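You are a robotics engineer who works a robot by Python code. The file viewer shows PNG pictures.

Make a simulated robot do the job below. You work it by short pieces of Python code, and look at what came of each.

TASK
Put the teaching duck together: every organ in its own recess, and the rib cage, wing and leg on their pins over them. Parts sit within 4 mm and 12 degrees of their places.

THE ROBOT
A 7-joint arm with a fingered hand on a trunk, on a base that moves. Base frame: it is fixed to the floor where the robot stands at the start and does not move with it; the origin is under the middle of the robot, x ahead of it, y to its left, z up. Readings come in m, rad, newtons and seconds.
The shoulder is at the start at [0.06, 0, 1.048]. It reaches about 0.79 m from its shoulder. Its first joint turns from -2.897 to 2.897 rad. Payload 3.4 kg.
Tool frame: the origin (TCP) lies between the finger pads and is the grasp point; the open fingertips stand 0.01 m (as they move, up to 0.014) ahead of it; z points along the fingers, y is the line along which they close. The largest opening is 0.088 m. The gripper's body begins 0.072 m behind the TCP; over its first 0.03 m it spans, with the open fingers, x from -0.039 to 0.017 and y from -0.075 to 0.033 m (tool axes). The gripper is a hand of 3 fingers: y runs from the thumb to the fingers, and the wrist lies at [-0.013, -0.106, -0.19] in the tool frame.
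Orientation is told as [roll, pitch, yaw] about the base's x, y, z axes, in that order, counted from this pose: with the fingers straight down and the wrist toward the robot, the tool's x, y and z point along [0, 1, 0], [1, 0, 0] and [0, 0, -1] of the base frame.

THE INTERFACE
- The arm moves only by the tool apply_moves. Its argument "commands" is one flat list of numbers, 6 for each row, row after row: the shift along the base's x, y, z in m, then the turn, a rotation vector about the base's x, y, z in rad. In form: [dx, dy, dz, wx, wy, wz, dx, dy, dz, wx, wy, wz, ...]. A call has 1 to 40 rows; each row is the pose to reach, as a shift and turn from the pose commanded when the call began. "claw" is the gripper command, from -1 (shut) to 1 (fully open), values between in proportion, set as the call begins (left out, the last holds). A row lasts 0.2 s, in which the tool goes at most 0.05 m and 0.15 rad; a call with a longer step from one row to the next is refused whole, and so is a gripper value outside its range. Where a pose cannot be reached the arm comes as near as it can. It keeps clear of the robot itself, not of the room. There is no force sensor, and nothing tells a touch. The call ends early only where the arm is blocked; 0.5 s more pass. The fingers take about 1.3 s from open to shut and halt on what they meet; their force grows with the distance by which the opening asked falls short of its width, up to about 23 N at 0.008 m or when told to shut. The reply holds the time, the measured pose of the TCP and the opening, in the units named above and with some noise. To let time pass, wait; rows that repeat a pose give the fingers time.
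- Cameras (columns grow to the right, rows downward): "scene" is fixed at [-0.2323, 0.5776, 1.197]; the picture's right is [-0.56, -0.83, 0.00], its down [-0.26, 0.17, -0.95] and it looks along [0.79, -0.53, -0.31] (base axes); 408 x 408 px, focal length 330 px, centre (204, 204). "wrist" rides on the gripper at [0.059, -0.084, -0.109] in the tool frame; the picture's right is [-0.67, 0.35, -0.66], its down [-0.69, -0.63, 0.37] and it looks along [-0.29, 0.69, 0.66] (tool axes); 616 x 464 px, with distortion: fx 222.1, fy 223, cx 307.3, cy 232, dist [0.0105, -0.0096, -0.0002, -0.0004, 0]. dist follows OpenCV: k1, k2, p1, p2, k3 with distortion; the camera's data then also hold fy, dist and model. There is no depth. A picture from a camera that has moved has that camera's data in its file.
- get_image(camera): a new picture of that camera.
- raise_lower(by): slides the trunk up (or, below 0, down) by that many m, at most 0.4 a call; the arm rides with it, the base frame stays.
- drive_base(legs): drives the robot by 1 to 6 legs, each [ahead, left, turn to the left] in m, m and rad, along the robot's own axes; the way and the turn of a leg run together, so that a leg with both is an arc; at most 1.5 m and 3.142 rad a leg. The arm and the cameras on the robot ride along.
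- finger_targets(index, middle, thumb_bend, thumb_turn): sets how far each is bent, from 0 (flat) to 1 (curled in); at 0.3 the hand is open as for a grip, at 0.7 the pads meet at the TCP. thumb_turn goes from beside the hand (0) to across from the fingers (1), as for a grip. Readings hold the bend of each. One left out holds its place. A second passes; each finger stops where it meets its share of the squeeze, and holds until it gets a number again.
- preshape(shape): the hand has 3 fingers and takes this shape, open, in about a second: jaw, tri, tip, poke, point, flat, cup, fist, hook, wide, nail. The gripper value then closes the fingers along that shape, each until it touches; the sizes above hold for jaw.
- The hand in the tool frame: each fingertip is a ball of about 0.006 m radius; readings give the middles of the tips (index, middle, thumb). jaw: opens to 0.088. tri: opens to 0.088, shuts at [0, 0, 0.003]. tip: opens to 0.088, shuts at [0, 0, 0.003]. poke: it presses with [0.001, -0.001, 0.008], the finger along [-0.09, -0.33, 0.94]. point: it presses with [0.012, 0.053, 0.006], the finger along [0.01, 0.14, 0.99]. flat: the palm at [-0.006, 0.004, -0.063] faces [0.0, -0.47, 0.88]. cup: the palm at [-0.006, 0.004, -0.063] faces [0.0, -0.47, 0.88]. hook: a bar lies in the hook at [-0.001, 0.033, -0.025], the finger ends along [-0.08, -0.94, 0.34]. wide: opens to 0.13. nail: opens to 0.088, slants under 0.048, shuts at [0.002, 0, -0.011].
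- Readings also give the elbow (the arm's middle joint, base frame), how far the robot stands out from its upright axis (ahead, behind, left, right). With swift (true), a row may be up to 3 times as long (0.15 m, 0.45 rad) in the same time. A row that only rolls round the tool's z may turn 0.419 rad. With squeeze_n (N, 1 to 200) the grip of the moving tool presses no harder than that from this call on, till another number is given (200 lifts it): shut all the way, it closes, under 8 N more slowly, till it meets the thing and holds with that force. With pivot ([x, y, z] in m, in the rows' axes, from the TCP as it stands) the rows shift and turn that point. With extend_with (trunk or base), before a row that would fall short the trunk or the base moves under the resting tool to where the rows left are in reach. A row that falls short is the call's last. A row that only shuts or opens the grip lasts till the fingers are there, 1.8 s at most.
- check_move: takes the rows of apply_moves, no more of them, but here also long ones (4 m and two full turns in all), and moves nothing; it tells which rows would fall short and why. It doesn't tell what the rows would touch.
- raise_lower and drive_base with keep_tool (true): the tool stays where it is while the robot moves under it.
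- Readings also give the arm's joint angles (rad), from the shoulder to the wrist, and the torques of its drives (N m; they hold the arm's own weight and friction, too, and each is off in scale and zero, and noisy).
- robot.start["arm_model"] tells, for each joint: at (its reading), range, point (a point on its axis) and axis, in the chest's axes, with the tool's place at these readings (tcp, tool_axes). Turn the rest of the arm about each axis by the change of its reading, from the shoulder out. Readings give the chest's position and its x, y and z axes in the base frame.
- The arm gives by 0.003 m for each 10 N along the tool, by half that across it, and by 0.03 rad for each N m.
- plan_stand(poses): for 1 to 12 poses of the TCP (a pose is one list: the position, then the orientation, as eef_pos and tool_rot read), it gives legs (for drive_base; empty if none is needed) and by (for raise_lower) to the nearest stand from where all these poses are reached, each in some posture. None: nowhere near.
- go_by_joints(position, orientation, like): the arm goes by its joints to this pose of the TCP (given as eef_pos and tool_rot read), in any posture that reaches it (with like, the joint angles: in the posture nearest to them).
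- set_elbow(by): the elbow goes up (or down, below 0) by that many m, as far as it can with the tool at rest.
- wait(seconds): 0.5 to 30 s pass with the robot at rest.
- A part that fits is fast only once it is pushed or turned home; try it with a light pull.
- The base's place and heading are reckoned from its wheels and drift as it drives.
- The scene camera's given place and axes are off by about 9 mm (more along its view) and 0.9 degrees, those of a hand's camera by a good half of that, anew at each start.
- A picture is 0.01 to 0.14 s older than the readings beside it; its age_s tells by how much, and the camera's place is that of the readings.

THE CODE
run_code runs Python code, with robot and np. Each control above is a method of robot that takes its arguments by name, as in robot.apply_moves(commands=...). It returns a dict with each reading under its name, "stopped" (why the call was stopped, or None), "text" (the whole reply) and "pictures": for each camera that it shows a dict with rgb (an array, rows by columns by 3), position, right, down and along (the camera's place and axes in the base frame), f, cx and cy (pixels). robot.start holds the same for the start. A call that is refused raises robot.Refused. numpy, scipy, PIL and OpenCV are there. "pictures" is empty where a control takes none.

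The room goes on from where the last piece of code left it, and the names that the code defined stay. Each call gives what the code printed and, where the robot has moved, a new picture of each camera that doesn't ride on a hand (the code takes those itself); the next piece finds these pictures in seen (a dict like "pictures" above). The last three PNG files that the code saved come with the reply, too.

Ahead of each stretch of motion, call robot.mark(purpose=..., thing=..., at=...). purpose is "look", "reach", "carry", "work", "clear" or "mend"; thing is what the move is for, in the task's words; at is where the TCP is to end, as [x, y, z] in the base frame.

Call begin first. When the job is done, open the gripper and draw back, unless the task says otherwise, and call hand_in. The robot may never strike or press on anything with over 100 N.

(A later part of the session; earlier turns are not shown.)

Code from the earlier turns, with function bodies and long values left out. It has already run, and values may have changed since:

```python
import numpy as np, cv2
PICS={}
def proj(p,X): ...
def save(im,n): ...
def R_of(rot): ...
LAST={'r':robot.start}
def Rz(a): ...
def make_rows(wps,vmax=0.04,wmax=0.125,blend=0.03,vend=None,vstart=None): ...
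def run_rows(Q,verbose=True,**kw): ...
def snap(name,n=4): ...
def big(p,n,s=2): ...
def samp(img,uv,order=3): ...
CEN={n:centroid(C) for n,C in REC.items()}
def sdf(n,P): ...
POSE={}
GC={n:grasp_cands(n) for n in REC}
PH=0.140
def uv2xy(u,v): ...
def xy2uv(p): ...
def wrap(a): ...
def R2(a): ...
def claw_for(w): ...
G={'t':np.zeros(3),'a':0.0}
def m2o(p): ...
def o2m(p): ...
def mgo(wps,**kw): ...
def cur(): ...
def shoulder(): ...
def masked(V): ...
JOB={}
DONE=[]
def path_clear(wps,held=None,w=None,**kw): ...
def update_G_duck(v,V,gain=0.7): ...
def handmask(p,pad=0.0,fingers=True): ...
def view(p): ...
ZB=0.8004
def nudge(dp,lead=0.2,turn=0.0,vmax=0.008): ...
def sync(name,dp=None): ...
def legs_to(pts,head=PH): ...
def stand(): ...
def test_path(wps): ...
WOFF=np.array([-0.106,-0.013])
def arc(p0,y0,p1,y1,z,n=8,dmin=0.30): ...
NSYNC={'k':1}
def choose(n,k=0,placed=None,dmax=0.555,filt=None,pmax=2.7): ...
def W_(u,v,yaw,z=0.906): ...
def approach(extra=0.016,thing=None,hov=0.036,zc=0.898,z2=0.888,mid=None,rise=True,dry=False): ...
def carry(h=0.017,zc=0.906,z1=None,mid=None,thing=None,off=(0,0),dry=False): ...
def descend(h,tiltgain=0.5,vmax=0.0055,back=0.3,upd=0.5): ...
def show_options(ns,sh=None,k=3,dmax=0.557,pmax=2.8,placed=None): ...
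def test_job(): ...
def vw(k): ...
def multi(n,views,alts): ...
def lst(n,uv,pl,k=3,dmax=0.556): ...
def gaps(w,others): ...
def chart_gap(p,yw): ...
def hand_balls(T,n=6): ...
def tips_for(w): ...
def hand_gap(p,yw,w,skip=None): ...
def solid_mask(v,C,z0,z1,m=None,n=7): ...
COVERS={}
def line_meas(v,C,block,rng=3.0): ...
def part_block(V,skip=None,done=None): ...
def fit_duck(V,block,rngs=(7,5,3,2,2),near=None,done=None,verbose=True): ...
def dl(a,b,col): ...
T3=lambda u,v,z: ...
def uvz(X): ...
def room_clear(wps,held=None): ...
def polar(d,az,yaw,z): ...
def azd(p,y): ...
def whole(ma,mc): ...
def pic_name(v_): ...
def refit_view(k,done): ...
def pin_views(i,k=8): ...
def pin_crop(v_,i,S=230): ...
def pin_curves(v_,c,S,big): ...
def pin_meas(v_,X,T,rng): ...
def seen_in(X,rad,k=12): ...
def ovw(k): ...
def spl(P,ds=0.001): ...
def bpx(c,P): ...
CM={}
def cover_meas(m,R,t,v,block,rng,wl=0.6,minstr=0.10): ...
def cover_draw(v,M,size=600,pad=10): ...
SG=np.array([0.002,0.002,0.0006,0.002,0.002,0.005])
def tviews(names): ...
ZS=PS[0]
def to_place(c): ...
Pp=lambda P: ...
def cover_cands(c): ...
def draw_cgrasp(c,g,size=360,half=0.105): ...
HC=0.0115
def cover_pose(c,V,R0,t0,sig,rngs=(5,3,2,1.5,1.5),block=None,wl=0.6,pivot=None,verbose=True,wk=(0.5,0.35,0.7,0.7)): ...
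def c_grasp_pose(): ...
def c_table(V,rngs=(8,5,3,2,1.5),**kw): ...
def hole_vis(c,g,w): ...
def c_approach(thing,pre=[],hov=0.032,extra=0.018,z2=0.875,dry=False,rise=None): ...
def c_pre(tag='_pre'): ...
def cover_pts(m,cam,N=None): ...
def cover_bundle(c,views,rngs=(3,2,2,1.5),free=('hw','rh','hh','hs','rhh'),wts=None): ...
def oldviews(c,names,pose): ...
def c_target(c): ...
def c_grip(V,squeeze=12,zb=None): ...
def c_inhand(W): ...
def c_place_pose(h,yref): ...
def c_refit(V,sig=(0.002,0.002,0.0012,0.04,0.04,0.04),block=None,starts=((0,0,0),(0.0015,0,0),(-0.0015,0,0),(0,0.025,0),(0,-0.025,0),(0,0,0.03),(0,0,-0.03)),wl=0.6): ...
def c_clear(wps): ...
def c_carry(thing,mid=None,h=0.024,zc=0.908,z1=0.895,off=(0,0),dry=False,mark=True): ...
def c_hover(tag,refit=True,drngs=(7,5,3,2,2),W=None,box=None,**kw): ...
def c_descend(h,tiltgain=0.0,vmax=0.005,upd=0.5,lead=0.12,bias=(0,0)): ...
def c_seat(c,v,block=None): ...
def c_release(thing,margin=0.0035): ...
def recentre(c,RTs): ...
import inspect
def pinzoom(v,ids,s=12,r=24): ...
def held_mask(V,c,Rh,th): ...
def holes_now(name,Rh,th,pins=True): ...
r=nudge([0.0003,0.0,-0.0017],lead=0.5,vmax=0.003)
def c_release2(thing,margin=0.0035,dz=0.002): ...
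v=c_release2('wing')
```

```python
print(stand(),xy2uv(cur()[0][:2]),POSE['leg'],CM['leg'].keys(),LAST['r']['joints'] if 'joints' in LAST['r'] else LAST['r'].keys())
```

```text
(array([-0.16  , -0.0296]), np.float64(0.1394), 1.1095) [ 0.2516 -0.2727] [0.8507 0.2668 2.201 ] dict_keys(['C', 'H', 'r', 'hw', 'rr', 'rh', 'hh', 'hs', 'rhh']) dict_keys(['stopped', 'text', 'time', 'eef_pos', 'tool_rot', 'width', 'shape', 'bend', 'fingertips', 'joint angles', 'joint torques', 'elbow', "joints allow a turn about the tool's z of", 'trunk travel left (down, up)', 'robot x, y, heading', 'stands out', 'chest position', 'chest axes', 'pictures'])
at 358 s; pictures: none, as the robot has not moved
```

```python
m=CM['leg'];print({k:np.round(v,4) for k,v in m.items() if k!='C'});print(c_target('leg'),CEN['leg'],m['C'].mean(0))
gl=[g for g in GC['leg'] if 5.0<g['al']%(2*np.pi)<5.6];gl.sort(key=lambda g:g['cost'])
for g in gl[:14]: print(round(g['al'],2),round(g['s'],3),round(g['w'],4),round(g['cost'],2),np.round(g['c'],4),np.round(g['ns'],2),round(g['dif'],4),g['cl'])
ga=sorted(GC['leg'],key=lambda g:g['cost']);print()
for g in ga[:14]: print(round(g['al'],2),round(g['s'],3),round(g['w'],4),round(g['cost'],2),np.round(g['c'],4),np.round(g['ns'],2),round(g['dif'],4),g['cl'])
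save(np.vstack([np.hstack([draw_cgrasp('leg',g) for g in gl[:3]]),np.hstack([draw_cgrasp('leg',g) for g in ga[:3]])]),'a.png')
```

```text
{'H': array([[-0.0672, -0.0143],
       [ 0.0598,  0.016 ]]), 'r': array([0.0045, 0.0034]), 'hw': np.float64(0.0111), 'rr': np.float64(0.008), 'rh': np.float64(0.0023), 'hh': np.float64(0.0113), 'hs': np.float64(0.0113), 'rhh': np.float64(0.0025)}
(np.float64(0.0), array([ 0.4678, -0.2287])) [ 0.4678 -0.2287] [-0.0133  0.0009]
5.38 0.016 0.0466 4.81 [ 0.0219 -0.002 ] [-0.06 -0.11 -0.22] 0.0008 {'pin': np.float64(0.02803877101556993)}
5.38 0.014 0.046 5.06 [ 0.0204 -0.0034] [-0.06 -0.14 -0.23] 0.001 {'pin': np.float64(0.029788717144304963)}
5.38 0.018 0.0472 5.1 [ 0.0233 -0.0006] [-0.06 -0.08 -0.22] 0.001 {'pin': np.float64(0.02644187494150068)}
5.45 0.012 0.0454 5.28 [ 0.0199 -0.0042] [-0.13 -0.19 -0.17] 0.0018 {'pin': np.float64(0.028741336684291872)}
5.38 0.012 0.0454 5.33 [ 0.0188 -0.0046] [-0.06 -0.17 -0.24] 0.0013 {'pin': np.float64(0.0314461250347693)}
5.38 0.02 0.0479 5.35 [0.0248 0.0007] [-0.06 -0.06 -0.22] 0.0008 {'pin': np.float64(0.024748004383585695)}
5.38 0.004 0.0424 5.52 [ 0.0128 -0.0099] [-0.08 -0.25 -0.17] 0.0023 {'pin': np.float64(0.03851825133504048)}
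5.38 0.01 0.0447 5.53 [ 0.0173 -0.006 ] [-0.06 -0.19 -0.24] 0.0015 {'pin': np.float64(0.033239680039093174)}
5.38 0.006 0.0432 5.59 [ 0.0143 -0.0086] [-0.06 -0.23 -0.21] 0.002 {'pin': np.float64(0.03677332640987632)}
5.38 0.008 0.0439 5.6 [ 0.0158 -0.0072] [-0.06 -0.21 -0.23] 0.0018 {'pin': np.float64(0.03494547258308332)}
5.45 0.016 0.0467 5.63 [ 0.0228 -0.0015] [-0.13 -0.14 -0.16] 0.002 {'pin': np.float64(0.025505351865534653)}
5.45 0.014 0.0462 5.64 [ 0.0214 -0.0028] [-0.13 -0.16 -0.17] 0.002 {'pin': np.float64(0.027160871747574263)}
5.45 0.01 0.0447 5.68 [ 0.0184 -0.0055] [-0.13 -0.22 -0.17] 0.002 {'pin': np.float64(0.030461284580801475)}
5.45 0.018 0.0472 5.8 [ 0.0243 -0.0001] [-0.13 -0.13 -0.15] 0.002 {'pin': np.float64(0.02388520371799055)}

2.37 -0.004 0.0446 2.48 [ 0.015  -0.0089] [-0.14  0.1   0.21] -0.0003 {'pin': np.float64(0.03745530168816346)}
2.37 -0.006 0.0449 2.59 [ 0.0164 -0.0075] [-0.09  0.1   0.2 ] -0.0008 {'pin': np.float64(0.0355960969699754)}
2.3 -0.002 0.0437 2.92 [ 0.0123 -0.0106] [-0.11  0.17  0.21] -0.001 {'pin': np.float64(0.042091169815959166)}
2.3 0.0 0.0431 3.05 [ 0.0107 -0.0118] [-0.19  0.16  0.24] -0.0003 {'pin': np.float64(0.04387510082875523)}
2.37 -0.008 0.0455 3.06 [ 0.018  -0.0062] [-0.04  0.09  0.2 ] -0.001 {'pin': np.float64(0.033823427826830295)}
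2.3 -0.004 0.044 3.14 [ 0.0138 -0.0094] [-0.05  0.17  0.18] -0.0015 {'pin': np.float64(0.04025164317849542)}
2.37 -0.002 0.0441 3.16 [ 0.0134 -0.0102] [-0.21  0.1   0.23] 0.0003 {'pin': np.float64(0.03926469166531499)}
2.23 0.002 0.0422 3.24 [ 0.0079 -0.0133] [-0.17  0.22  0.22] -0.001 {'pin': np.float64(0.044513656903602365)}
2.3 -0.006 0.0446 3.3 [ 0.0155 -0.0082] [-0.    0.16  0.15] -0.0018 {'pin': np.float64(0.038504472026790866)}
2.16 0.004 0.0411 3.54 [ 0.005  -0.0146] [-0.16  0.28  0.21] -0.0013 {'pin': np.float64(0.04325461400239553)}
2.23 0.004 0.0417 3.58 [ 0.0062 -0.0144] [-0.29  0.19  0.24] 0.0 {'pin': np.float64(0.042460099857388606)}
2.16 0.006 0.0406 3.76 [ 0.0032 -0.0155] [-0.34  0.23  0.24] -0.0003 {'pin': np.float64(0.041193400350722484)}
2.37 -0.01 0.0459 3.76 [ 0.0196 -0.005 ] [0.02 0.08 0.2 ] -0.0013 {'pin': np.float64(0.032075068896022664)}
2.23 0.0 0.0426 4.01 [ 0.0095 -0.0122] [-0.08  0.24  0.2 ] -0.0018 {'pin': np.float64(0.04648756357799269)}
at 358 s; pictures: a.png
```

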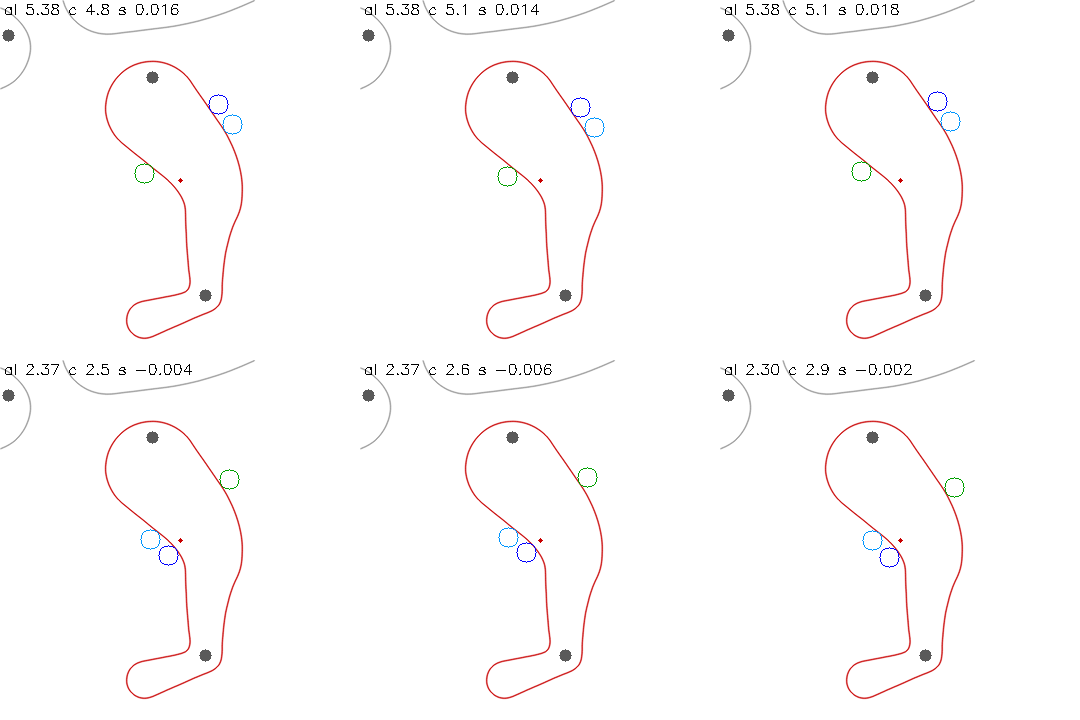

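```python
gl=[g for g in GC['leg'] if 4.6<g['al']%(2*np.pi)<5.6 and -0.0085<g['s']<0.0065];gl.sort(key=lambda g:g['cost'])
for g in gl[:30]: print(round(g['al'],2),round(g['s'],3),round(g['w'],4),round(g['cost'],2),np.round(g['c'],4),np.round(g['ns'],2),round(g['dif'],4),np.round(hole_vis('leg',g),2) if 0 else '')
save(np.vstack([np.hstack([draw_cgrasp('leg',g) for g in gl[:4]]),np.hstack([draw_cgrasp('leg',g) for g in gl[4:8]])]),'a.png')
```

```text
5.38 0.004 0.0424 5.52 [ 0.0128 -0.0099] [-0.08 -0.25 -0.17] 0.0023 
5.38 0.006 0.0432 5.59 [ 0.0143 -0.0086] [-0.06 -0.23 -0.21] 0.002 
5.45 0.006 0.0435 6.15 [ 0.0153 -0.0081] [-0.13 -0.27 -0.13] 0.0025 
5.24 0.0 0.0405 6.34 [ 0.0075 -0.013 ] [-0.07 -0.24 -0.24] 0.002 
5.45 0.004 0.0429 6.39 [ 0.0138 -0.0094] [-0.13 -0.29 -0.08] 0.0028 
5.31 0.004 0.0422 6.48 [ 0.0118 -0.0103] [-0.06 -0.22 -0.26] 0.002 
5.31 0.002 0.0415 6.68 [ 0.0102 -0.0115] [-0.08 -0.25 -0.21] 0.0025 
5.24 -0.002 0.04 6.75 [ 0.0058 -0.014 ] [-0.09 -0.27 -0.19] 0.0025 
5.31 0.0 0.0409 6.8 [ 0.0085 -0.0126] [-0.11 -0.27 -0.15] 0.0028 
5.17 -0.004 0.0389 7.07 [ 0.003  -0.0152] [-0.08 -0.27 -0.23] 0.0023 
5.1 -0.008 0.0369 8.52 [-0.0017 -0.0171] [-0.1  -0.32 -0.19] 0.0028 
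at 358 s; pictures: a.png
```

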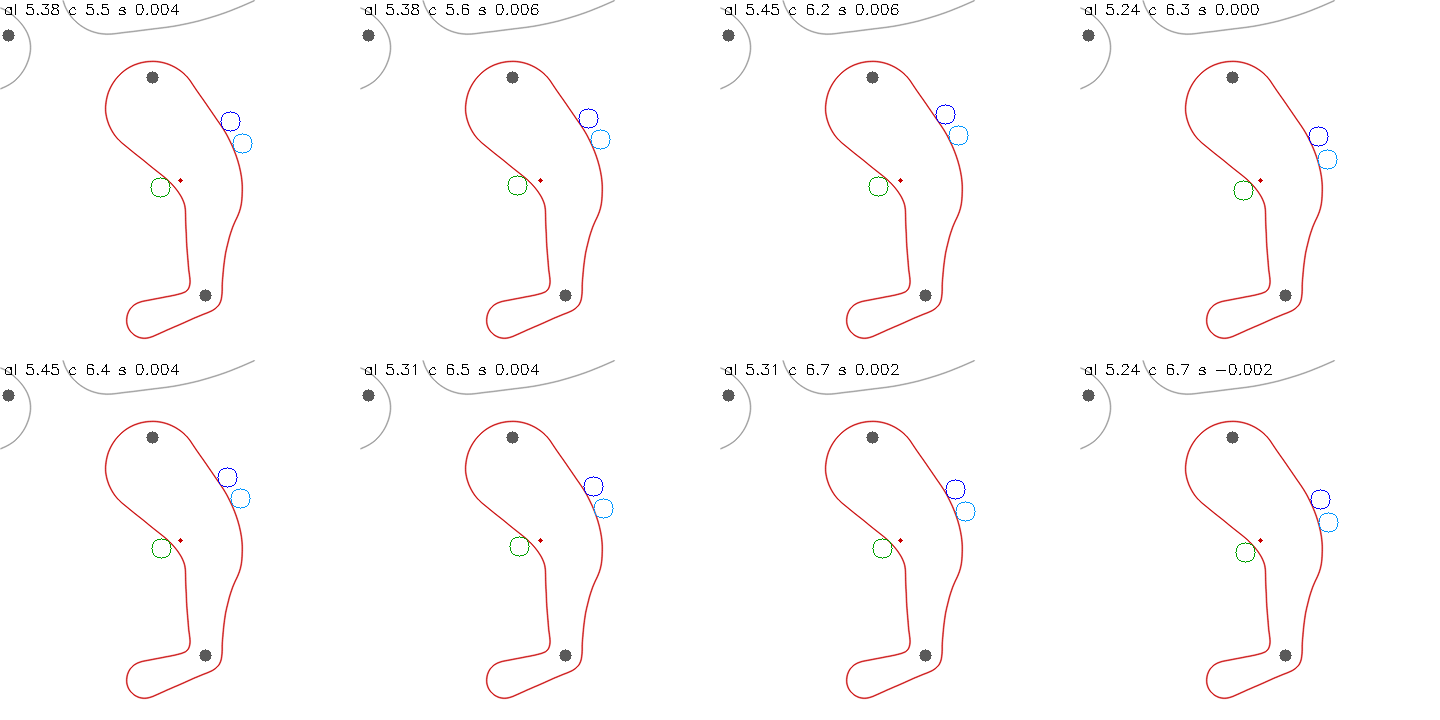

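```python
g=gl[0];JOB.clear();JOB.update(n='leg',g=g,y1=wrap(g['al']+POSE['leg'][2]),y2=wrap(g['al']))
pg,y1=c_grasp_pose();y2=JOB['y2'];pp=np.r_[CEN['leg']+g['c']+0.001*g['a'],ZS+HC];print(pg,y1,xy2uv(pg[:2]),pp,y2,xy2uv(pp[:2]),hole_vis('leg',g,g['w']))
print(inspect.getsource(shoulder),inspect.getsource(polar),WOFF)
s0=stand()[0];sh0=shoulder()
for uv in [(-0.045,0.14),(-0.045,0.12),(-0.06,0.14),(-0.03,0.12),(-0.03,0.14),(-0.02,0.10),(-0.045,0.155),(-0.02,0.14)]:
    D=uv2xy(*uv)-uv2xy(*s0);sh=sh0+D
    w1=pg[:2]+R2(y1)@WOFF-sh;w2=pp[:2]+R2(y2)@WOFF-sh
    print(uv,'pick %.3f az %.2f rel %.2f | place %.3f az %.2f rel %.2f'%(np.linalg.norm(w1),np.arctan2(w1[1],w1[0])-PH,y1-np.arctan2(w1[1],w1[0]),np.linalg.norm(w2),np.arctan2(w2[1],w2[0])-PH,y2-np.arctan2(w2[1],w2[0])))
print(LAST['r']['stands out'],LAST['r']['trunk travel left (down, up)'],LAST['r']['joint angles'])
```

```text
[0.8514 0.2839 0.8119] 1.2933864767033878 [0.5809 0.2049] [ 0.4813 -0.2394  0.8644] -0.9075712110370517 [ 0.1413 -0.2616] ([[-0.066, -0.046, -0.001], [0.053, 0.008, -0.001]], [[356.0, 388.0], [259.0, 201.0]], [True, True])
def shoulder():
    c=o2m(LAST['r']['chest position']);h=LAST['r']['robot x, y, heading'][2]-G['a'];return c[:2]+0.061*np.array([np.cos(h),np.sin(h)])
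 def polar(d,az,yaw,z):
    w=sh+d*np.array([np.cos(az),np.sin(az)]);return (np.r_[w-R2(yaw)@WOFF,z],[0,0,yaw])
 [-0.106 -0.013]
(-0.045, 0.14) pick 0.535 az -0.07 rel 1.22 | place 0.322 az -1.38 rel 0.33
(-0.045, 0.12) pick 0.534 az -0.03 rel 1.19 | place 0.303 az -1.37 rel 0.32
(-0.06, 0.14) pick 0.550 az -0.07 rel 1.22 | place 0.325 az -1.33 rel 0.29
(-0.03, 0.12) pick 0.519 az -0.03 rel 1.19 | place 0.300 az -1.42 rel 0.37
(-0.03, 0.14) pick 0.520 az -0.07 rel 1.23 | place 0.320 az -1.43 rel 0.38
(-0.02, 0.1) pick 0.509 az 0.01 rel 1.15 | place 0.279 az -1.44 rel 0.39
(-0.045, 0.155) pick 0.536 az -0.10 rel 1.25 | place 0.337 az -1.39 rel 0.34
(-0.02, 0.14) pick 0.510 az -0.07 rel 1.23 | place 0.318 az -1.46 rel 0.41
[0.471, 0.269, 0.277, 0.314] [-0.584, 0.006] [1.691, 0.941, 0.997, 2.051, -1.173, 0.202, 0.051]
at 358 s; pictures: none, as the robot has not moved
```

```python
UV=(-0.045,0.14);D=np.r_[uv2xy(*UV)-uv2xy(*s0),0];p0,e0=cur();sh=shoulder()
ZH=0.905
A=np.r_[pg[:2],ZH]-D
wa=[(np.r_[p0[:2],0.91],[0,0,e0[2]])]+arc(p0,e0[2],A,y1,0.915)+[(A,[0,0,y1])]
print(len(wa),path_clear(wa,blend=0.025),room_clear(wa),test_path(wa)[:600])
wb=[(pg-D,[0,0,y1]),(np.r_[pg[:2],0.893]-D,[0,0,y1])]
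md=arc(pg-D,y1,pp-D,y2,0.906);print(len(md))
wc=md+[(np.r_[pp[:2],0.91]-D,[0,0,y2]),(pp-D,[0,0,y2])]
print(test_path(wa+wb)[:600]);print(test_path(wa+wb+wc)[:1200])
for p_,e_ in wc: print(xy2uv((p_+D)[:2]).round(3),round(e_[2],2),round(np.linalg.norm(p_[:2]+R2(e_[2])@WOFF-sh),3))
```

```text
2 {'oviduct': 4.1} {'chart': 165, 'by': 0, 'wall': 203, 'console': 466} every row is in reach
fingertips at the last pose, as now bent (base frame): [[0.771, 0.132, 0.902], [0.785, 0.127, 0.902], [0.754, 0.054, 0.903]]
8
every row is in reach
fingertips at the last pose, as now bent (base frame): [[0.771, 0.132, 0.89], [0.785, 0.127, 0.89], [0.754, 0.054, 0.891]]
every row is in reach
fingertips at the last pose, as now bent (base frame): [[0.415, -0.451, 0.862], [0.403, -0.46, 0.862], [0.362, -0.391, 0.863]]
[0.544 0.144] 1.05 0.481
[0.503 0.084] 0.8 0.432
[0.458 0.026] 0.56 0.389
[ 0.41  -0.031] 0.32 0.355
[ 0.36  -0.084] 0.07 0.33
[ 0.307 -0.134] -0.17 0.315
[ 0.253 -0.18 ] -0.42 0.309
[ 0.197 -0.223] -0.66 0.312
[ 0.141 -0.262] -0.91 0.322
[ 0.141 -0.262] -0.91 0.322
at 358 s; pictures: scene
```

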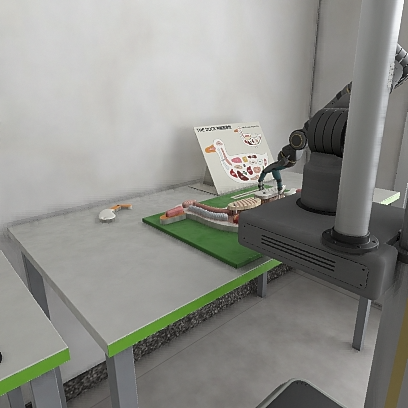

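```python
Q=make_rows([(m2o(p_),[e[0],e[1],e[2]+G['a']]) for p_,e in wa],blend=0.02)
print(len(Q));print(np.array([np.r_[o2m(q[:3]),q[5]] for q in Q]).round(3))
```

```text
13
[[ 0.592 -0.235  0.879  0.113]
 [ 0.593 -0.233  0.907  0.121]
 [ 0.61  -0.199  0.909  0.239]
 [ 0.628 -0.164  0.909  0.361]
 [ 0.646 -0.129  0.908  0.483]
 [ 0.664 -0.093  0.908  0.606]
 [ 0.681 -0.058  0.907  0.728]
 [ 0.699 -0.023  0.907  0.85 ]
 [ 0.717  0.012  0.906  0.972]
 [ 0.734  0.046  0.906  1.09 ]
 [ 0.747  0.072  0.905  1.182]
 [ 0.756  0.09   0.905  1.245]
 [ 0.761  0.1    0.905  1.278]]
at 358 s; pictures: none, as the robot has not moved
```

```python
r=run_rows(Q[:2]);Vr=view(snap('wing_up'))
robot.mark(purpose='reach',thing='leg',at=m2o(pg).tolist())
r=run_rows(Q[2:],claw=claw_for(g['w']+0.018));W=snap('leg_way');big(W,'a.png');print(r['elbow'],r['chest position'])
Vr['pb']=np.zeros((464,616),np.uint8);vr,_,_=fit_duck(Vr,part_block(Vr),(4,3,2,2));M=c_seat('wing',vr);save(cover_draw(vr,M,800),'c.png')
```

```text
2 rows t=359.3 pos=[0.5931, -0.2365, 0.9079] rot=[-0.001, -0.001, 0.123] w=0.065 stopped=None q=[1.808, 0.923, 1.176, 2.07, -1.065, 0.333, -0.04] err [-0.2183  0.4175  0.2824]
11 rows t=362.2 pos=[0.7669, 0.0941, 0.905] rot=[0.0, 0.002, 1.276] w=0.0594 stopped=None q=[0.6, 1.511, 1.412, 0.988, -0.923, 1.04, -0.941] err [ 0.4015  1.0898 -0.8786]
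[0.4583, -0.1288, 1.1246] [0.1527, -0.0489, 1.1115]
duck fit: d mm [-0.5  -0.08 -0.17] mrad [ 0.3  0.3 -0.2] bias 0.00 -0.02 med 0.06 mm 0 65 pin pts 68 sd [0.14 0.13 0.26 1.08 1.39 0.83]
wing seat: holes - pins mm [[0.3, 0.3], [0.4, 0.5]] over shoulders mm [0.4 0.3] tilt [ 0.  -0.1] sd [0.33 0.12 0.57]
at 362 s; pictures: scene, a.png, c.png
```

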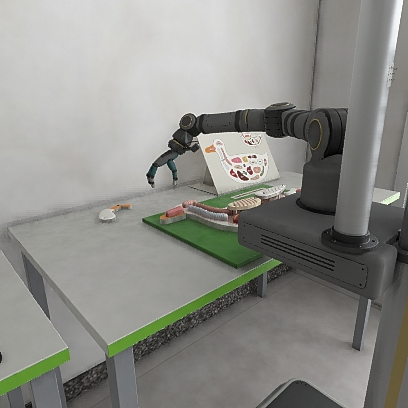

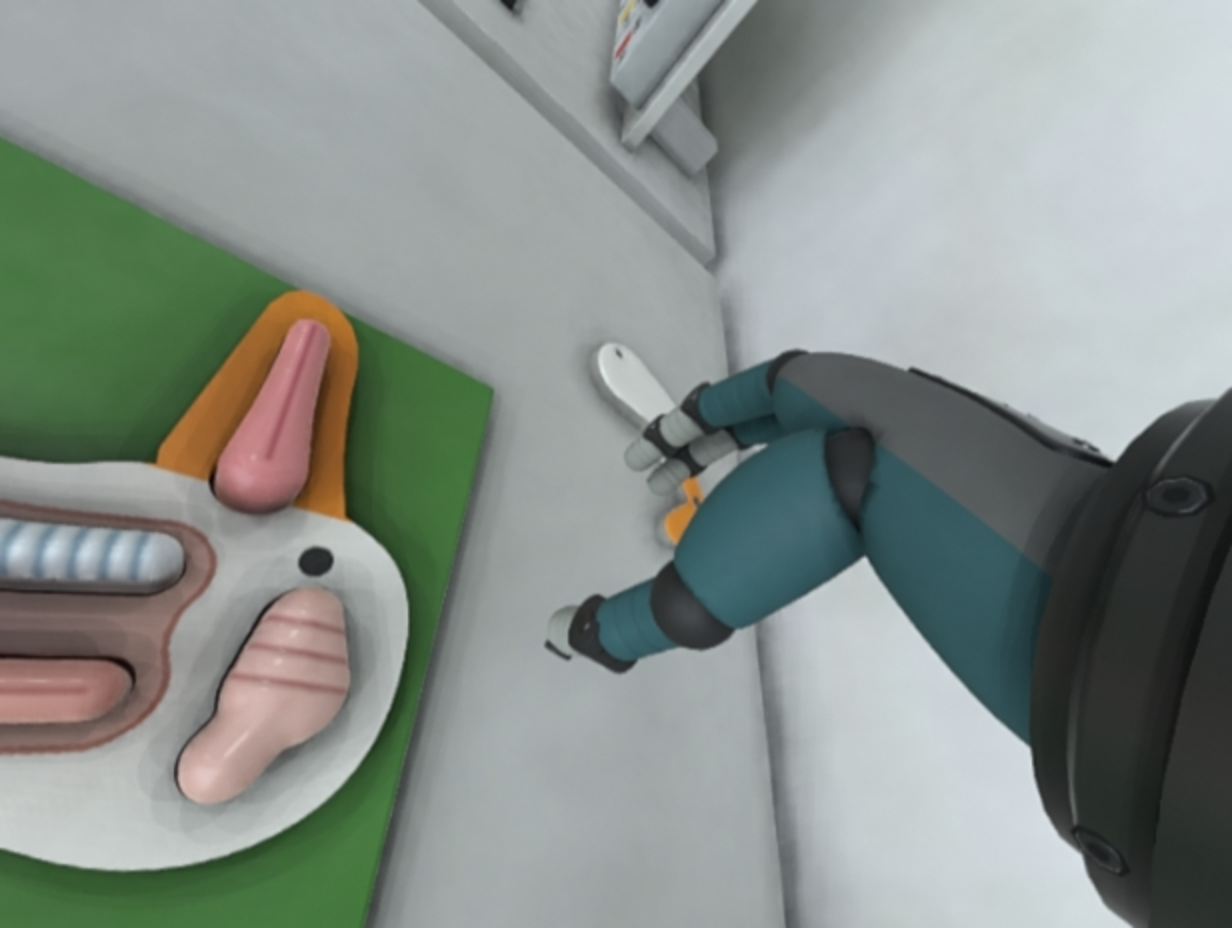

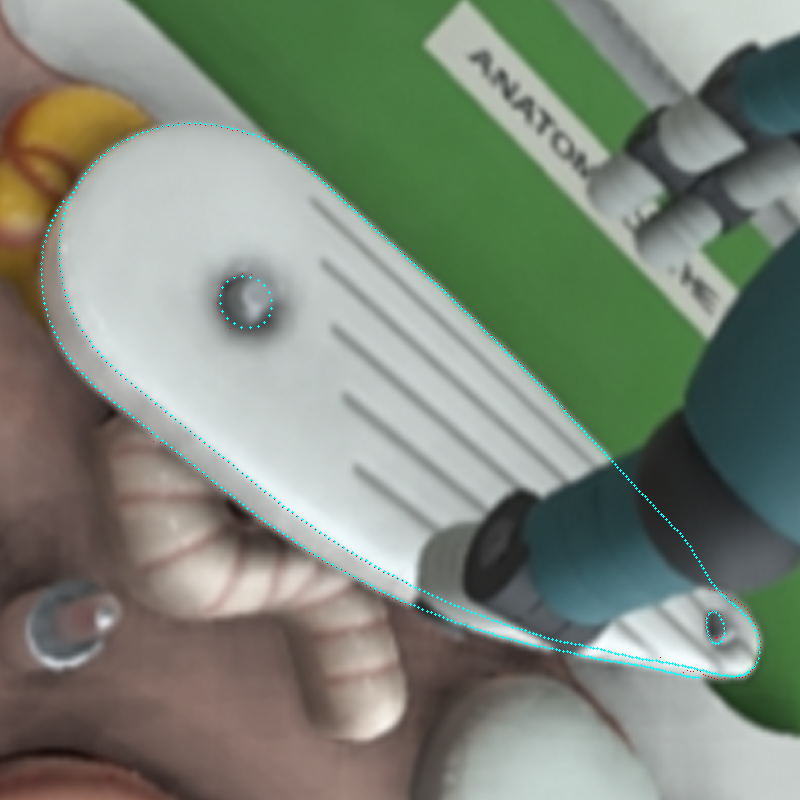

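```python
L=legs_to([UV]);print(L)
r=robot.drive_base(legs=L);LAST['r']=r;print(r['text'][:300]);W=sync('drive8');NSYNC['k']=1;print(stand(),cur())
V=view(W);R,t,M=cover_pose('leg',V,Rz(POSE['leg'][2]),np.r_[POSE['leg'][:2],ZB],(0.01,0.01,0.0005,0.002,0.002,0.05),(12,8,5,3,2,1.5));print(t,np.arctan2(R[1,0],R[0,0]),POSE['leg'])
big(masked(V),'a.png');save(cover_draw(V,M,800),'b.png')
```

```text
[[0.11595720243219772, 0.1691303825482376, 0.0]]
time: 364.0
eef_pos: [0.8593, 0.2742, 0.9041]
tool_rot: [0.0, 0.002, 1.274]
width: 0.0594
shape: jaw
bend: [0.43, 0.43, 0.43, 0.99]
fingertips: [[0.005, 0.036, 0.0033], [-0.0089, 0.0358, 0.0024], [-0.0005, -0.036, 0.0028]]
joint angles: [0.6, 1.513, 1.412, 0.986, -0.925, 1.04, -0.941]
joint torques:
(array([-0.0464,  0.1411]), np.float64(0.1404), 1.111) (array([0.8518, 0.2824, 0.9037]), array([0.0004, 0.0024, 1.2878]))
leg fit d mm [-2.1  -1.77  0.17] deg [-0.07 -0.07 -0.22] grow -0.03 sd [0.12 0.08 0.21 0.1  0.11 0.08] ['0.10/426', '0.20/167', '0.20/20', '0.20/20'] score 557
[0.8486 0.265  0.8006] 2.197126269105061 [0.8507 0.2668 2.201 ]
at 364 s; pictures: scene, a.png, b.png
```

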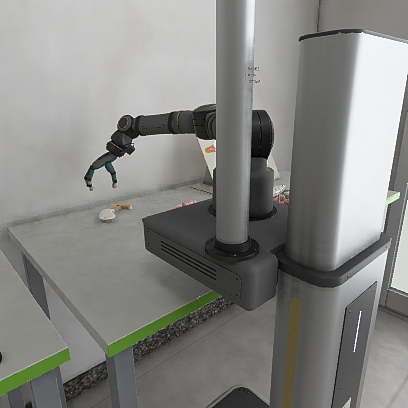

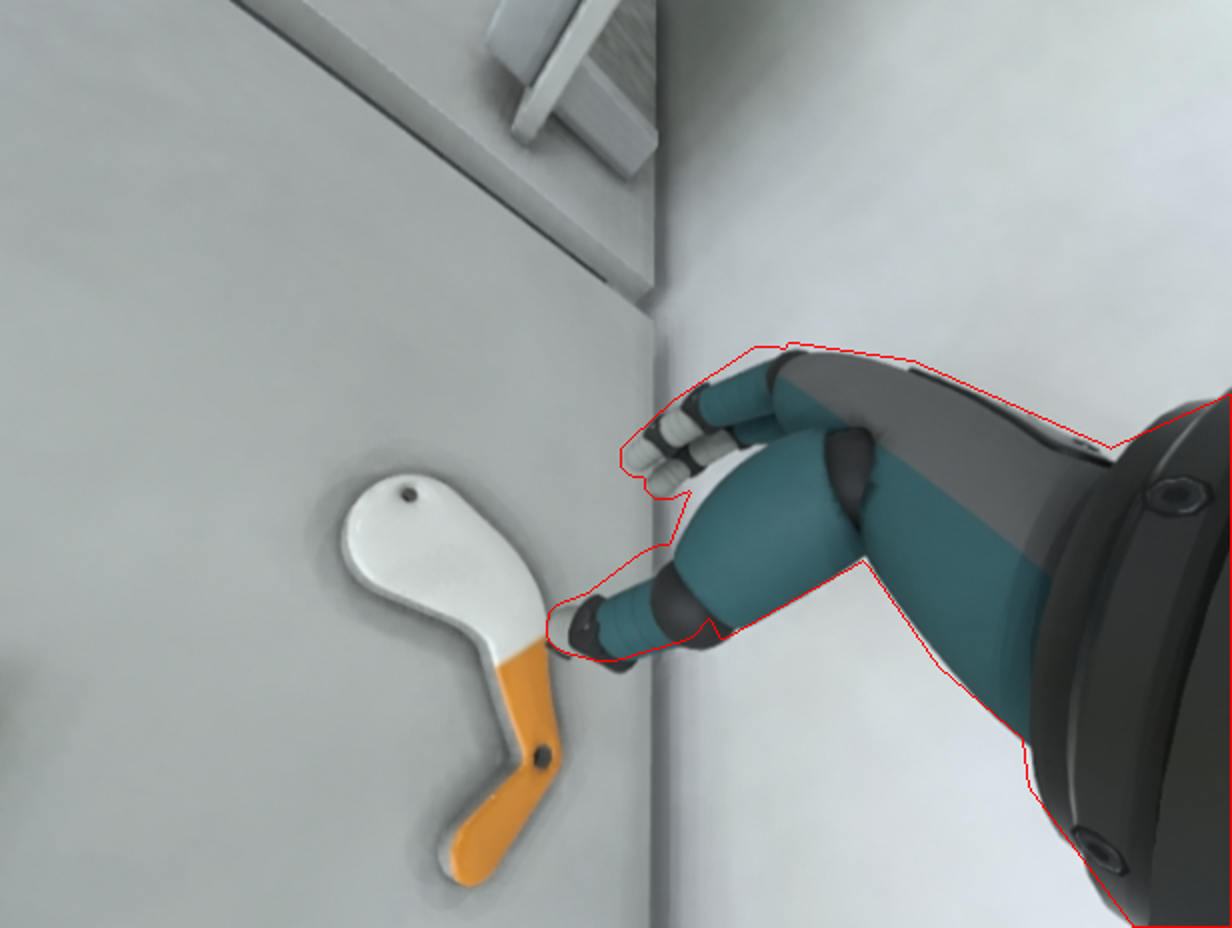

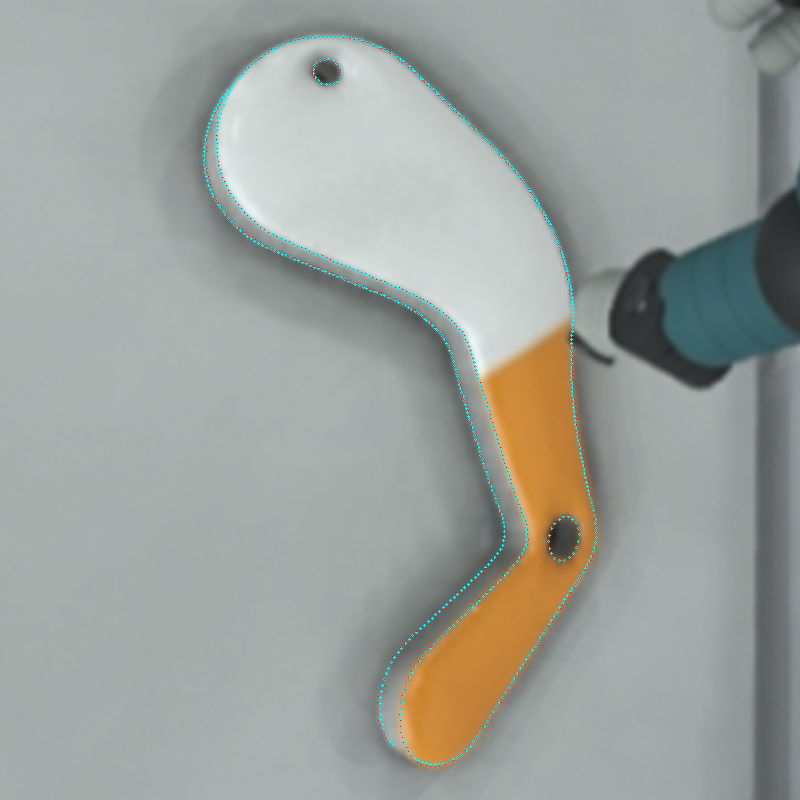

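```python
update_G_duck({'d':np.array([0.0021,0.00177,0,0,0,0.002])},V,1.0)
V=view(PICS['drive8']);R,t,M=c_table(V);Vd8=(V,V['hm'],R,t,SG)
p,yw=c_grasp_pose();print(p,yw,cur())
print(room_clear([(p,[0,0,yw])]),test_path([(p+[0,0,0.032],[0,0,yw]),(p,[0,0,yw])])[:80])
r=mgo([(p+[0,0,0.032],[0,0,yw])],vmax=0.025,vend=0.008)
V=c_pre()
```

```text
G [0.0012 0.0048 0.0009] -0.0174
leg fit d mm [ 0.03 -0.01  0.17] deg [-0.07 -0.07 -0.1 ] grow -0.03 sd [0.12 0.08 0.21 0.1  0.11 0.08] ['0.10/426', '0.20/167', '0.20/20', '0.20/20'] score 557
[0.8515 0.2839 0.8119] 1.291555000447845 (array([0.8539, 0.2842, 0.9037]), array([0.0004, 0.0024, 1.2898]))
{'chart': 290, 'by': 5, 'wall': 86, 'console': 297} every row is in reach
fingertips at the last pose, as now bent (base frame): [[0
4 rows t=365.3 pos=[0.8572, 0.2722, 0.8441] rot=[0.0, 0.002, 1.274] w=0.0594 stopped=None q=[0.583, 1.613, 1.353, 0.953, -0.93, 0.956, -1.011] err [-0.2614 -1.6443 -0.6786]
aim offset mm [-0.4 -1.2 -0.4]
leg fit d mm [-0.45 -0.6   0.18] deg [-0.05 -0.09  0.05] grow -0.06 sd [0.11 0.08 0.14 0.1  0.1  0.09] ['0.10/362', '0.20/160', '0.40/20', '0.20/20'] score 479
at 365 s; pictures: scene, a.png, b.png
```

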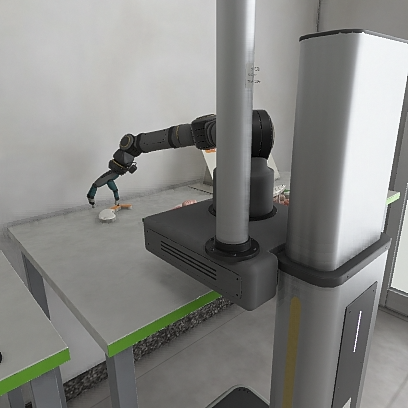

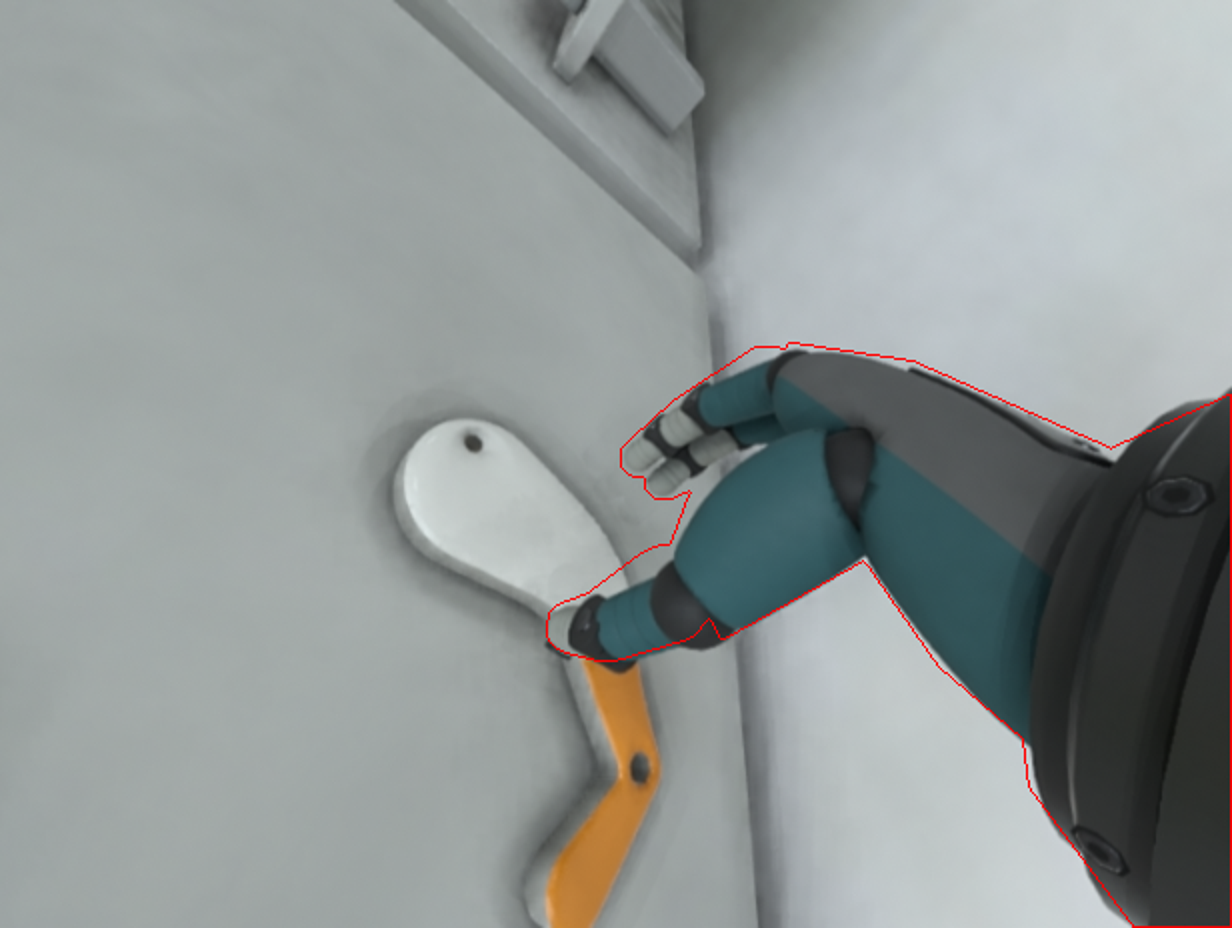

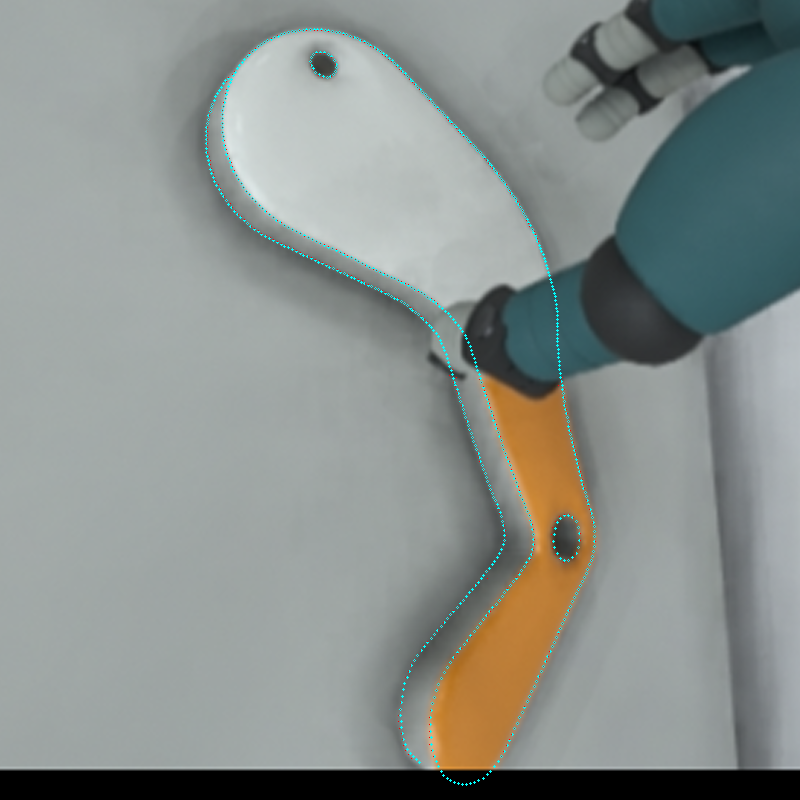

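```python
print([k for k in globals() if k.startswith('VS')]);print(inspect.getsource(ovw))
import copy
CM_leg0=copy.deepcopy(CM['leg']);CEN_leg0=CEN['leg'].copy()
nm=[]
for k,W_p in PICS.items():
    try: v_=ovw(k)
    except Exception as e: continue
    X=np.c_[CM['leg']['C'][::10]@R2(2.201).T+[0.8507,0.2668],np.full(len(CM['leg']['C'][::10]),ZB+0.01)];Dv=X-v_['position'];cs=Dv@np.array(v_['along'])/np.linalg.norm(Dv,axis=1)
    if cs.min()<0.5: continue
    U=proj(v_,X);ok=(U[:,0]>3)&(U[:,0]<612)&(U[:,1]>3)&(U[:,1]<460);ok&=samp(handmask(W_p),U,0)==0
    d=np.linalg.norm(Dv,axis=1).mean()
    if ok.mean()>0.6 and d<0.36: nm.append((k,round(d,3),round(ok.mean(),2)))
print(nm)
```

```text
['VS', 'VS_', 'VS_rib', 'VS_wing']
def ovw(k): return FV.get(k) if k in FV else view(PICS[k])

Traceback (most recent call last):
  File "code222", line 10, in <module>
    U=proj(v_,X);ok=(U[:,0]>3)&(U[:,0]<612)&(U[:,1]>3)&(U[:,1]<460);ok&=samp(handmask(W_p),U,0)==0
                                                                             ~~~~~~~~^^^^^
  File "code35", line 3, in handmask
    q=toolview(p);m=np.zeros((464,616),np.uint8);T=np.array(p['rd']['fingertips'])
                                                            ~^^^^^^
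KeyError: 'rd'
at 365 s; pictures: none, as the robot has not moved
```

```python
nm=[]
for k,W_p in PICS.items():
    if 'rd' not in W_p: continue
    try: v_=ovw(k)
    except Exception as e: continue
    X=np.c_[CM['leg']['C'][::10]@R2(2.201).T+[0.8507,0.2668],np.full(len(CM['leg']['C'][::10]),ZB+0.01)];Dv=X-v_['position'];cs=Dv@np.array(v_['along'])/np.linalg.norm(Dv,axis=1)
    if cs.min()<0.5: continue
    U=proj(v_,X);ok=(U[:,0]>3)&(U[:,0]<612)&(U[:,1]>3)&(U[:,1]<460);ok&=samp(handmask(W_p),U,0)==0
    d=np.linalg.norm(Dv,axis=1).mean()
    if ok.mean()>0.6 and d<0.30: nm.append((k,round(d,3),round(ok.mean(),2)))
print(nm)
names=[k for k,d,o in sorted(nm,key=lambda x:x[1]) if k not in('drive8','leg_pre')][:9]
VS_leg=oldviews('leg',names,[0.8507,0.2668,2.201])+[Vd8,(V,V['hm'],*JOB['tab'],SG)]
RTs,Ms=cover_bundle('leg',VS_leg)
print('H change',((CM['leg']['H']-CM_leg0['H'])*1000).round(2))
save(np.hstack([cover_draw(VS_leg[i][0],Ms[i],800) for i in (-1,0)]),'b.png')
```

```text
[('brain_pre', np.float64(0.232), np.float64(1.0)), ('brain_grip', np.float64(0.212), np.float64(0.87)), ('pancreas_pre', np.float64(0.248), np.float64(1.0)), ('pancreas_grip', np.float64(0.227), np.float64(0.64)), ('drive8', np.float64(0.229), np.float64(0.98)), ('leg_pre', np.float64(0.18), np.float64(0.87))]
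leg {'hw': 10.93, 'rh': 2.6, 'hh': 10.9, 'hs': 10.83, 'rhh': 2.66} r [4.74 3.41] H [[-63.8, -10.8], [63.1, 19.3]] gap 130.47 (pins 130.79)
   brain_grip [ 4.8 -0.6  0.1  1.1 -0.5  4.3] ['0.10/382', '0.40/143', '0.10/20', '-']
   pancreas_grip [ 3.3 -1.3  0.4 -0.1  0.5 -0.5] ['0.40/154', '0.40/90', '-', '0.65/8']
   brain_pre [ 4.7 -0.7  0.2  0.2 -0.5  2.3] ['0.10/436', '0.30/165', '0.10/20', '0.10/20']
   pancreas_pre [ 4.3 -0.7  0.4  0.5  0.5 -0.1] ['0.30/253', '0.50/129', '0.60/11', '0.80/15']
   drive8 [ 4.6 -0.7  0.3 -0.7 -0.8  2.4] ['0.10/427', '0.20/168', '0.10/20', '0.00/20']
   leg_pre [ 4.6 -0.7  0.2 -0.5 -0.2  1.6] ['0.10/365', '0.20/159', '0.20/20', '0.10/20']
H change [[3.35 3.55]
 [3.32 3.23]]
at 365 s; pictures: b.png
```

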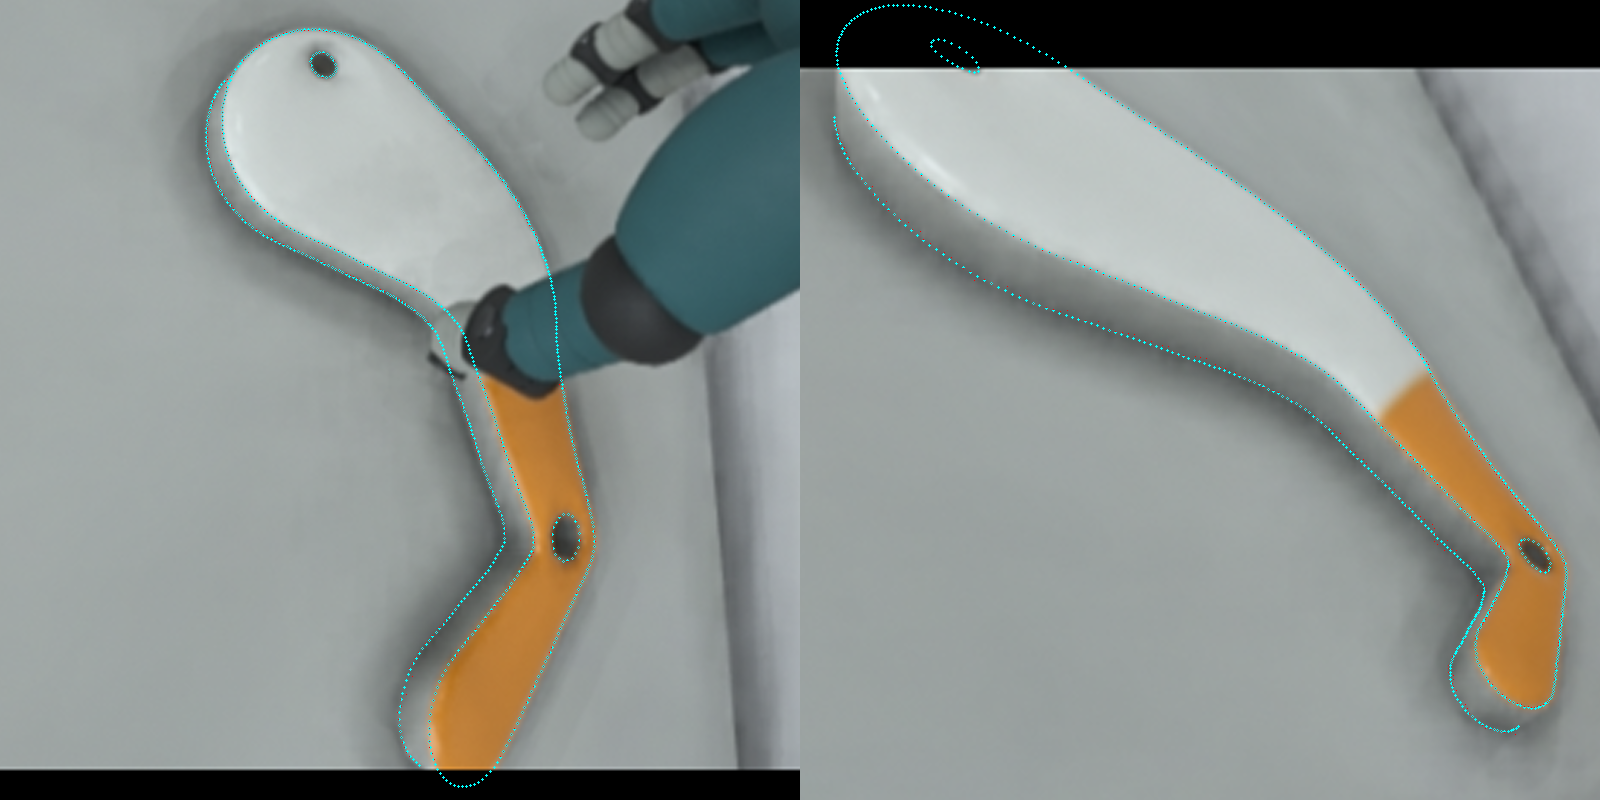

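```python
RT2=recentre('leg',RTs);print(CEN['leg'],CM['leg']['H']-CM_leg0['H'])
R,t=RT2[-1];POSE['leg']=np.r_[t[:2],np.arctan2(R[1,0],R[0,0])];print(POSE['leg'],t)
R,t,M=c_table(V,rngs=(3,2,1.5));GC['leg']=cover_cands('leg')
gl=[g for g in GC['leg'] if 5.2<g['al']%(2*np.pi)<5.6 and -0.003<g['s']<0.0085];gl.sort(key=lambda g:g['cost'])
for g in gl[:10]: print(round(g['al'],2),round(g['s'],3),round(g['w'],4),round(g['cost'],2),np.round(g['c'],4),np.round(g['ns'],2),round(g['dif'],4))
g=min(gl,key=lambda g:abs(g['al']-5.376)*20+abs(g['s']-0.004)*300);JOB['g']=g;print(g['al'],g['s'],c_grasp_pose(),cur(),V['T'][0])
# thumb and finger clearance on the way down
p,yw=c_grasp_pose();T=np.array(LAST['r']['fingertips'])@R_of([0,0,yw]).T+p;print('tip gaps mm',((sdf('leg',(T[:,:2]-POSE['leg'][:2])@R2(POSE['leg'][2]))+0.0013-0.006)*1000).round(1))
save(cover_draw(V,M,800),'b.png')
```

```text
[ 0.4677 -0.2286] [[ 0.0002 -0.0001]
 [ 0.0001 -0.0001]]
[0.8502 0.266  2.1993] [0.8502 0.266  0.8008]
leg fit d mm [ 0.01 -0.01  0.4 ] deg [-0.04 -0.04  0.03] grow -0.03 sd [0.1  0.08 0.14 0.1  0.1  0.08] ['0.10/365', '0.20/159', '0.20/20', '0.10/20'] score 503
5.38 0.006 0.043 5.34 [ 0.0144 -0.0087] [-0.08 -0.23 -0.19] 0.002
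5.38 0.008 0.0439 5.45 [ 0.016  -0.0074] [-0.07 -0.2  -0.23] 0.0018
5.38 0.004 0.0421 5.53 [ 0.0129 -0.01  ] [-0.1  -0.26 -0.16] 0.0023
5.31 0.004 0.0421 5.63 [ 0.0119 -0.0105] [-0.05 -0.22 -0.24] 0.0018
5.45 0.006 0.0432 5.8 [ 0.0154 -0.0082] [-0.13 -0.26 -0.11] 0.0025
5.45 0.008 0.044 6.03 [ 0.017  -0.0069] [-0.12 -0.23 -0.14] 0.0025
5.31 0.002 0.0414 6.15 [ 0.0103 -0.0117] [-0.07 -0.25 -0.21] 0.0023
5.45 0.004 0.0426 6.48 [ 0.0139 -0.0094] [-0.14 -0.28 -0.08] 0.0028
5.38 0.002 0.0416 6.59 [ 0.0113 -0.0112] [-0.11 -0.28 -0.13] 0.0028
5.31 0.0 0.0406 7.08 [ 0.0086 -0.0127] [-0.09 -0.28 -0.18] 0.0028
5.375614096142535 0.004000000000000024 (array([0.851 , 0.2832, 0.8119]), np.float64(1.2922677455646756)) (array([0.8513, 0.2833, 0.8437]), array([0.    , 0.    , 1.2916])) [0.8511 0.2827 0.8435]
tip gaps mm [ 8.6 10.4  7.7]
at 365 s; pictures: b.png
```

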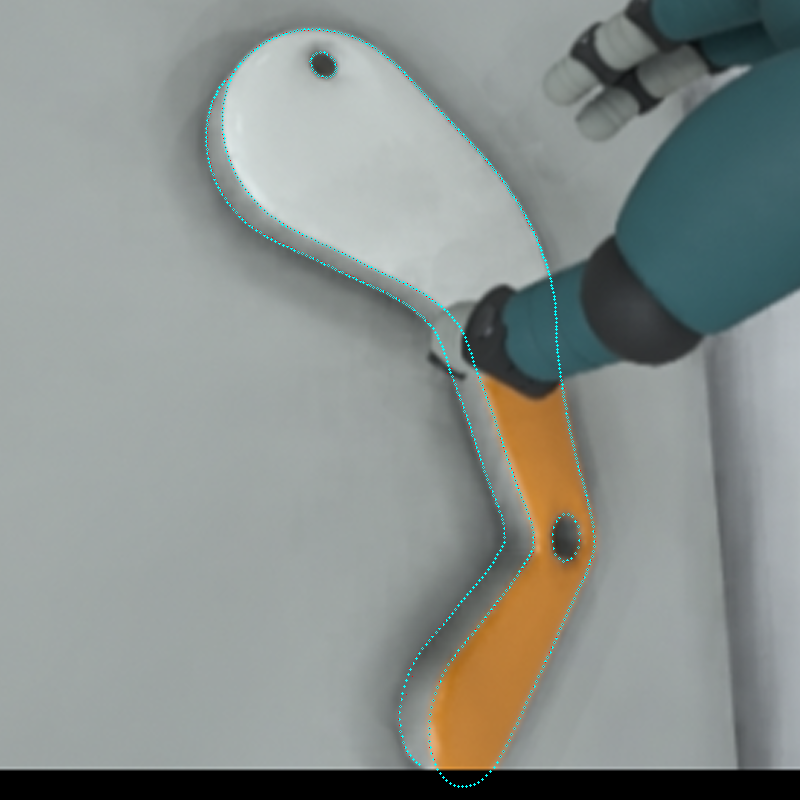

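```python
Vg=c_grip(V,squeeze=12)
```

```text
table z 0.8006 off [-0.2 -0.5 -0.2]
3 rows t=366.3 pos=[0.8567, 0.2726, 0.8138] rot=[0.0, 0.002, 1.274] w=0.0594 stopped=None q=[0.559, 1.669, 1.33, 0.908, -0.929, 0.923, -1.058] err [-0.3488 -0.7924  0.7421]
t=368.7 pos=[0.8563, 0.2722, 0.8137] rot=[0.0, 0.002, 1.274] w=0.0373 stopped=None q=[0.562, 1.667, 1.328, 0.915, -0.929, 0.92, -1.056] [[0.0052, 0.0253, 0.0024], [-0.0103, 0.024, 0.0028], [0.0008, -0.0267, 0.0023]] expected w 0.0421
leg fit d mm [0.   0.01 0.65] deg [ 0.02 -0.03 -0.  ] grow -0.07 sd [0.1  0.08 0.12 0.14 0.15 0.11] ['0.10/305', '0.20/149', '0.20/20', '0.10/20'] score 421
origin in tool mm [ -4.8 -18.2  11.9] turned deg -0.2
at 369 s; pictures: scene, b.png
```

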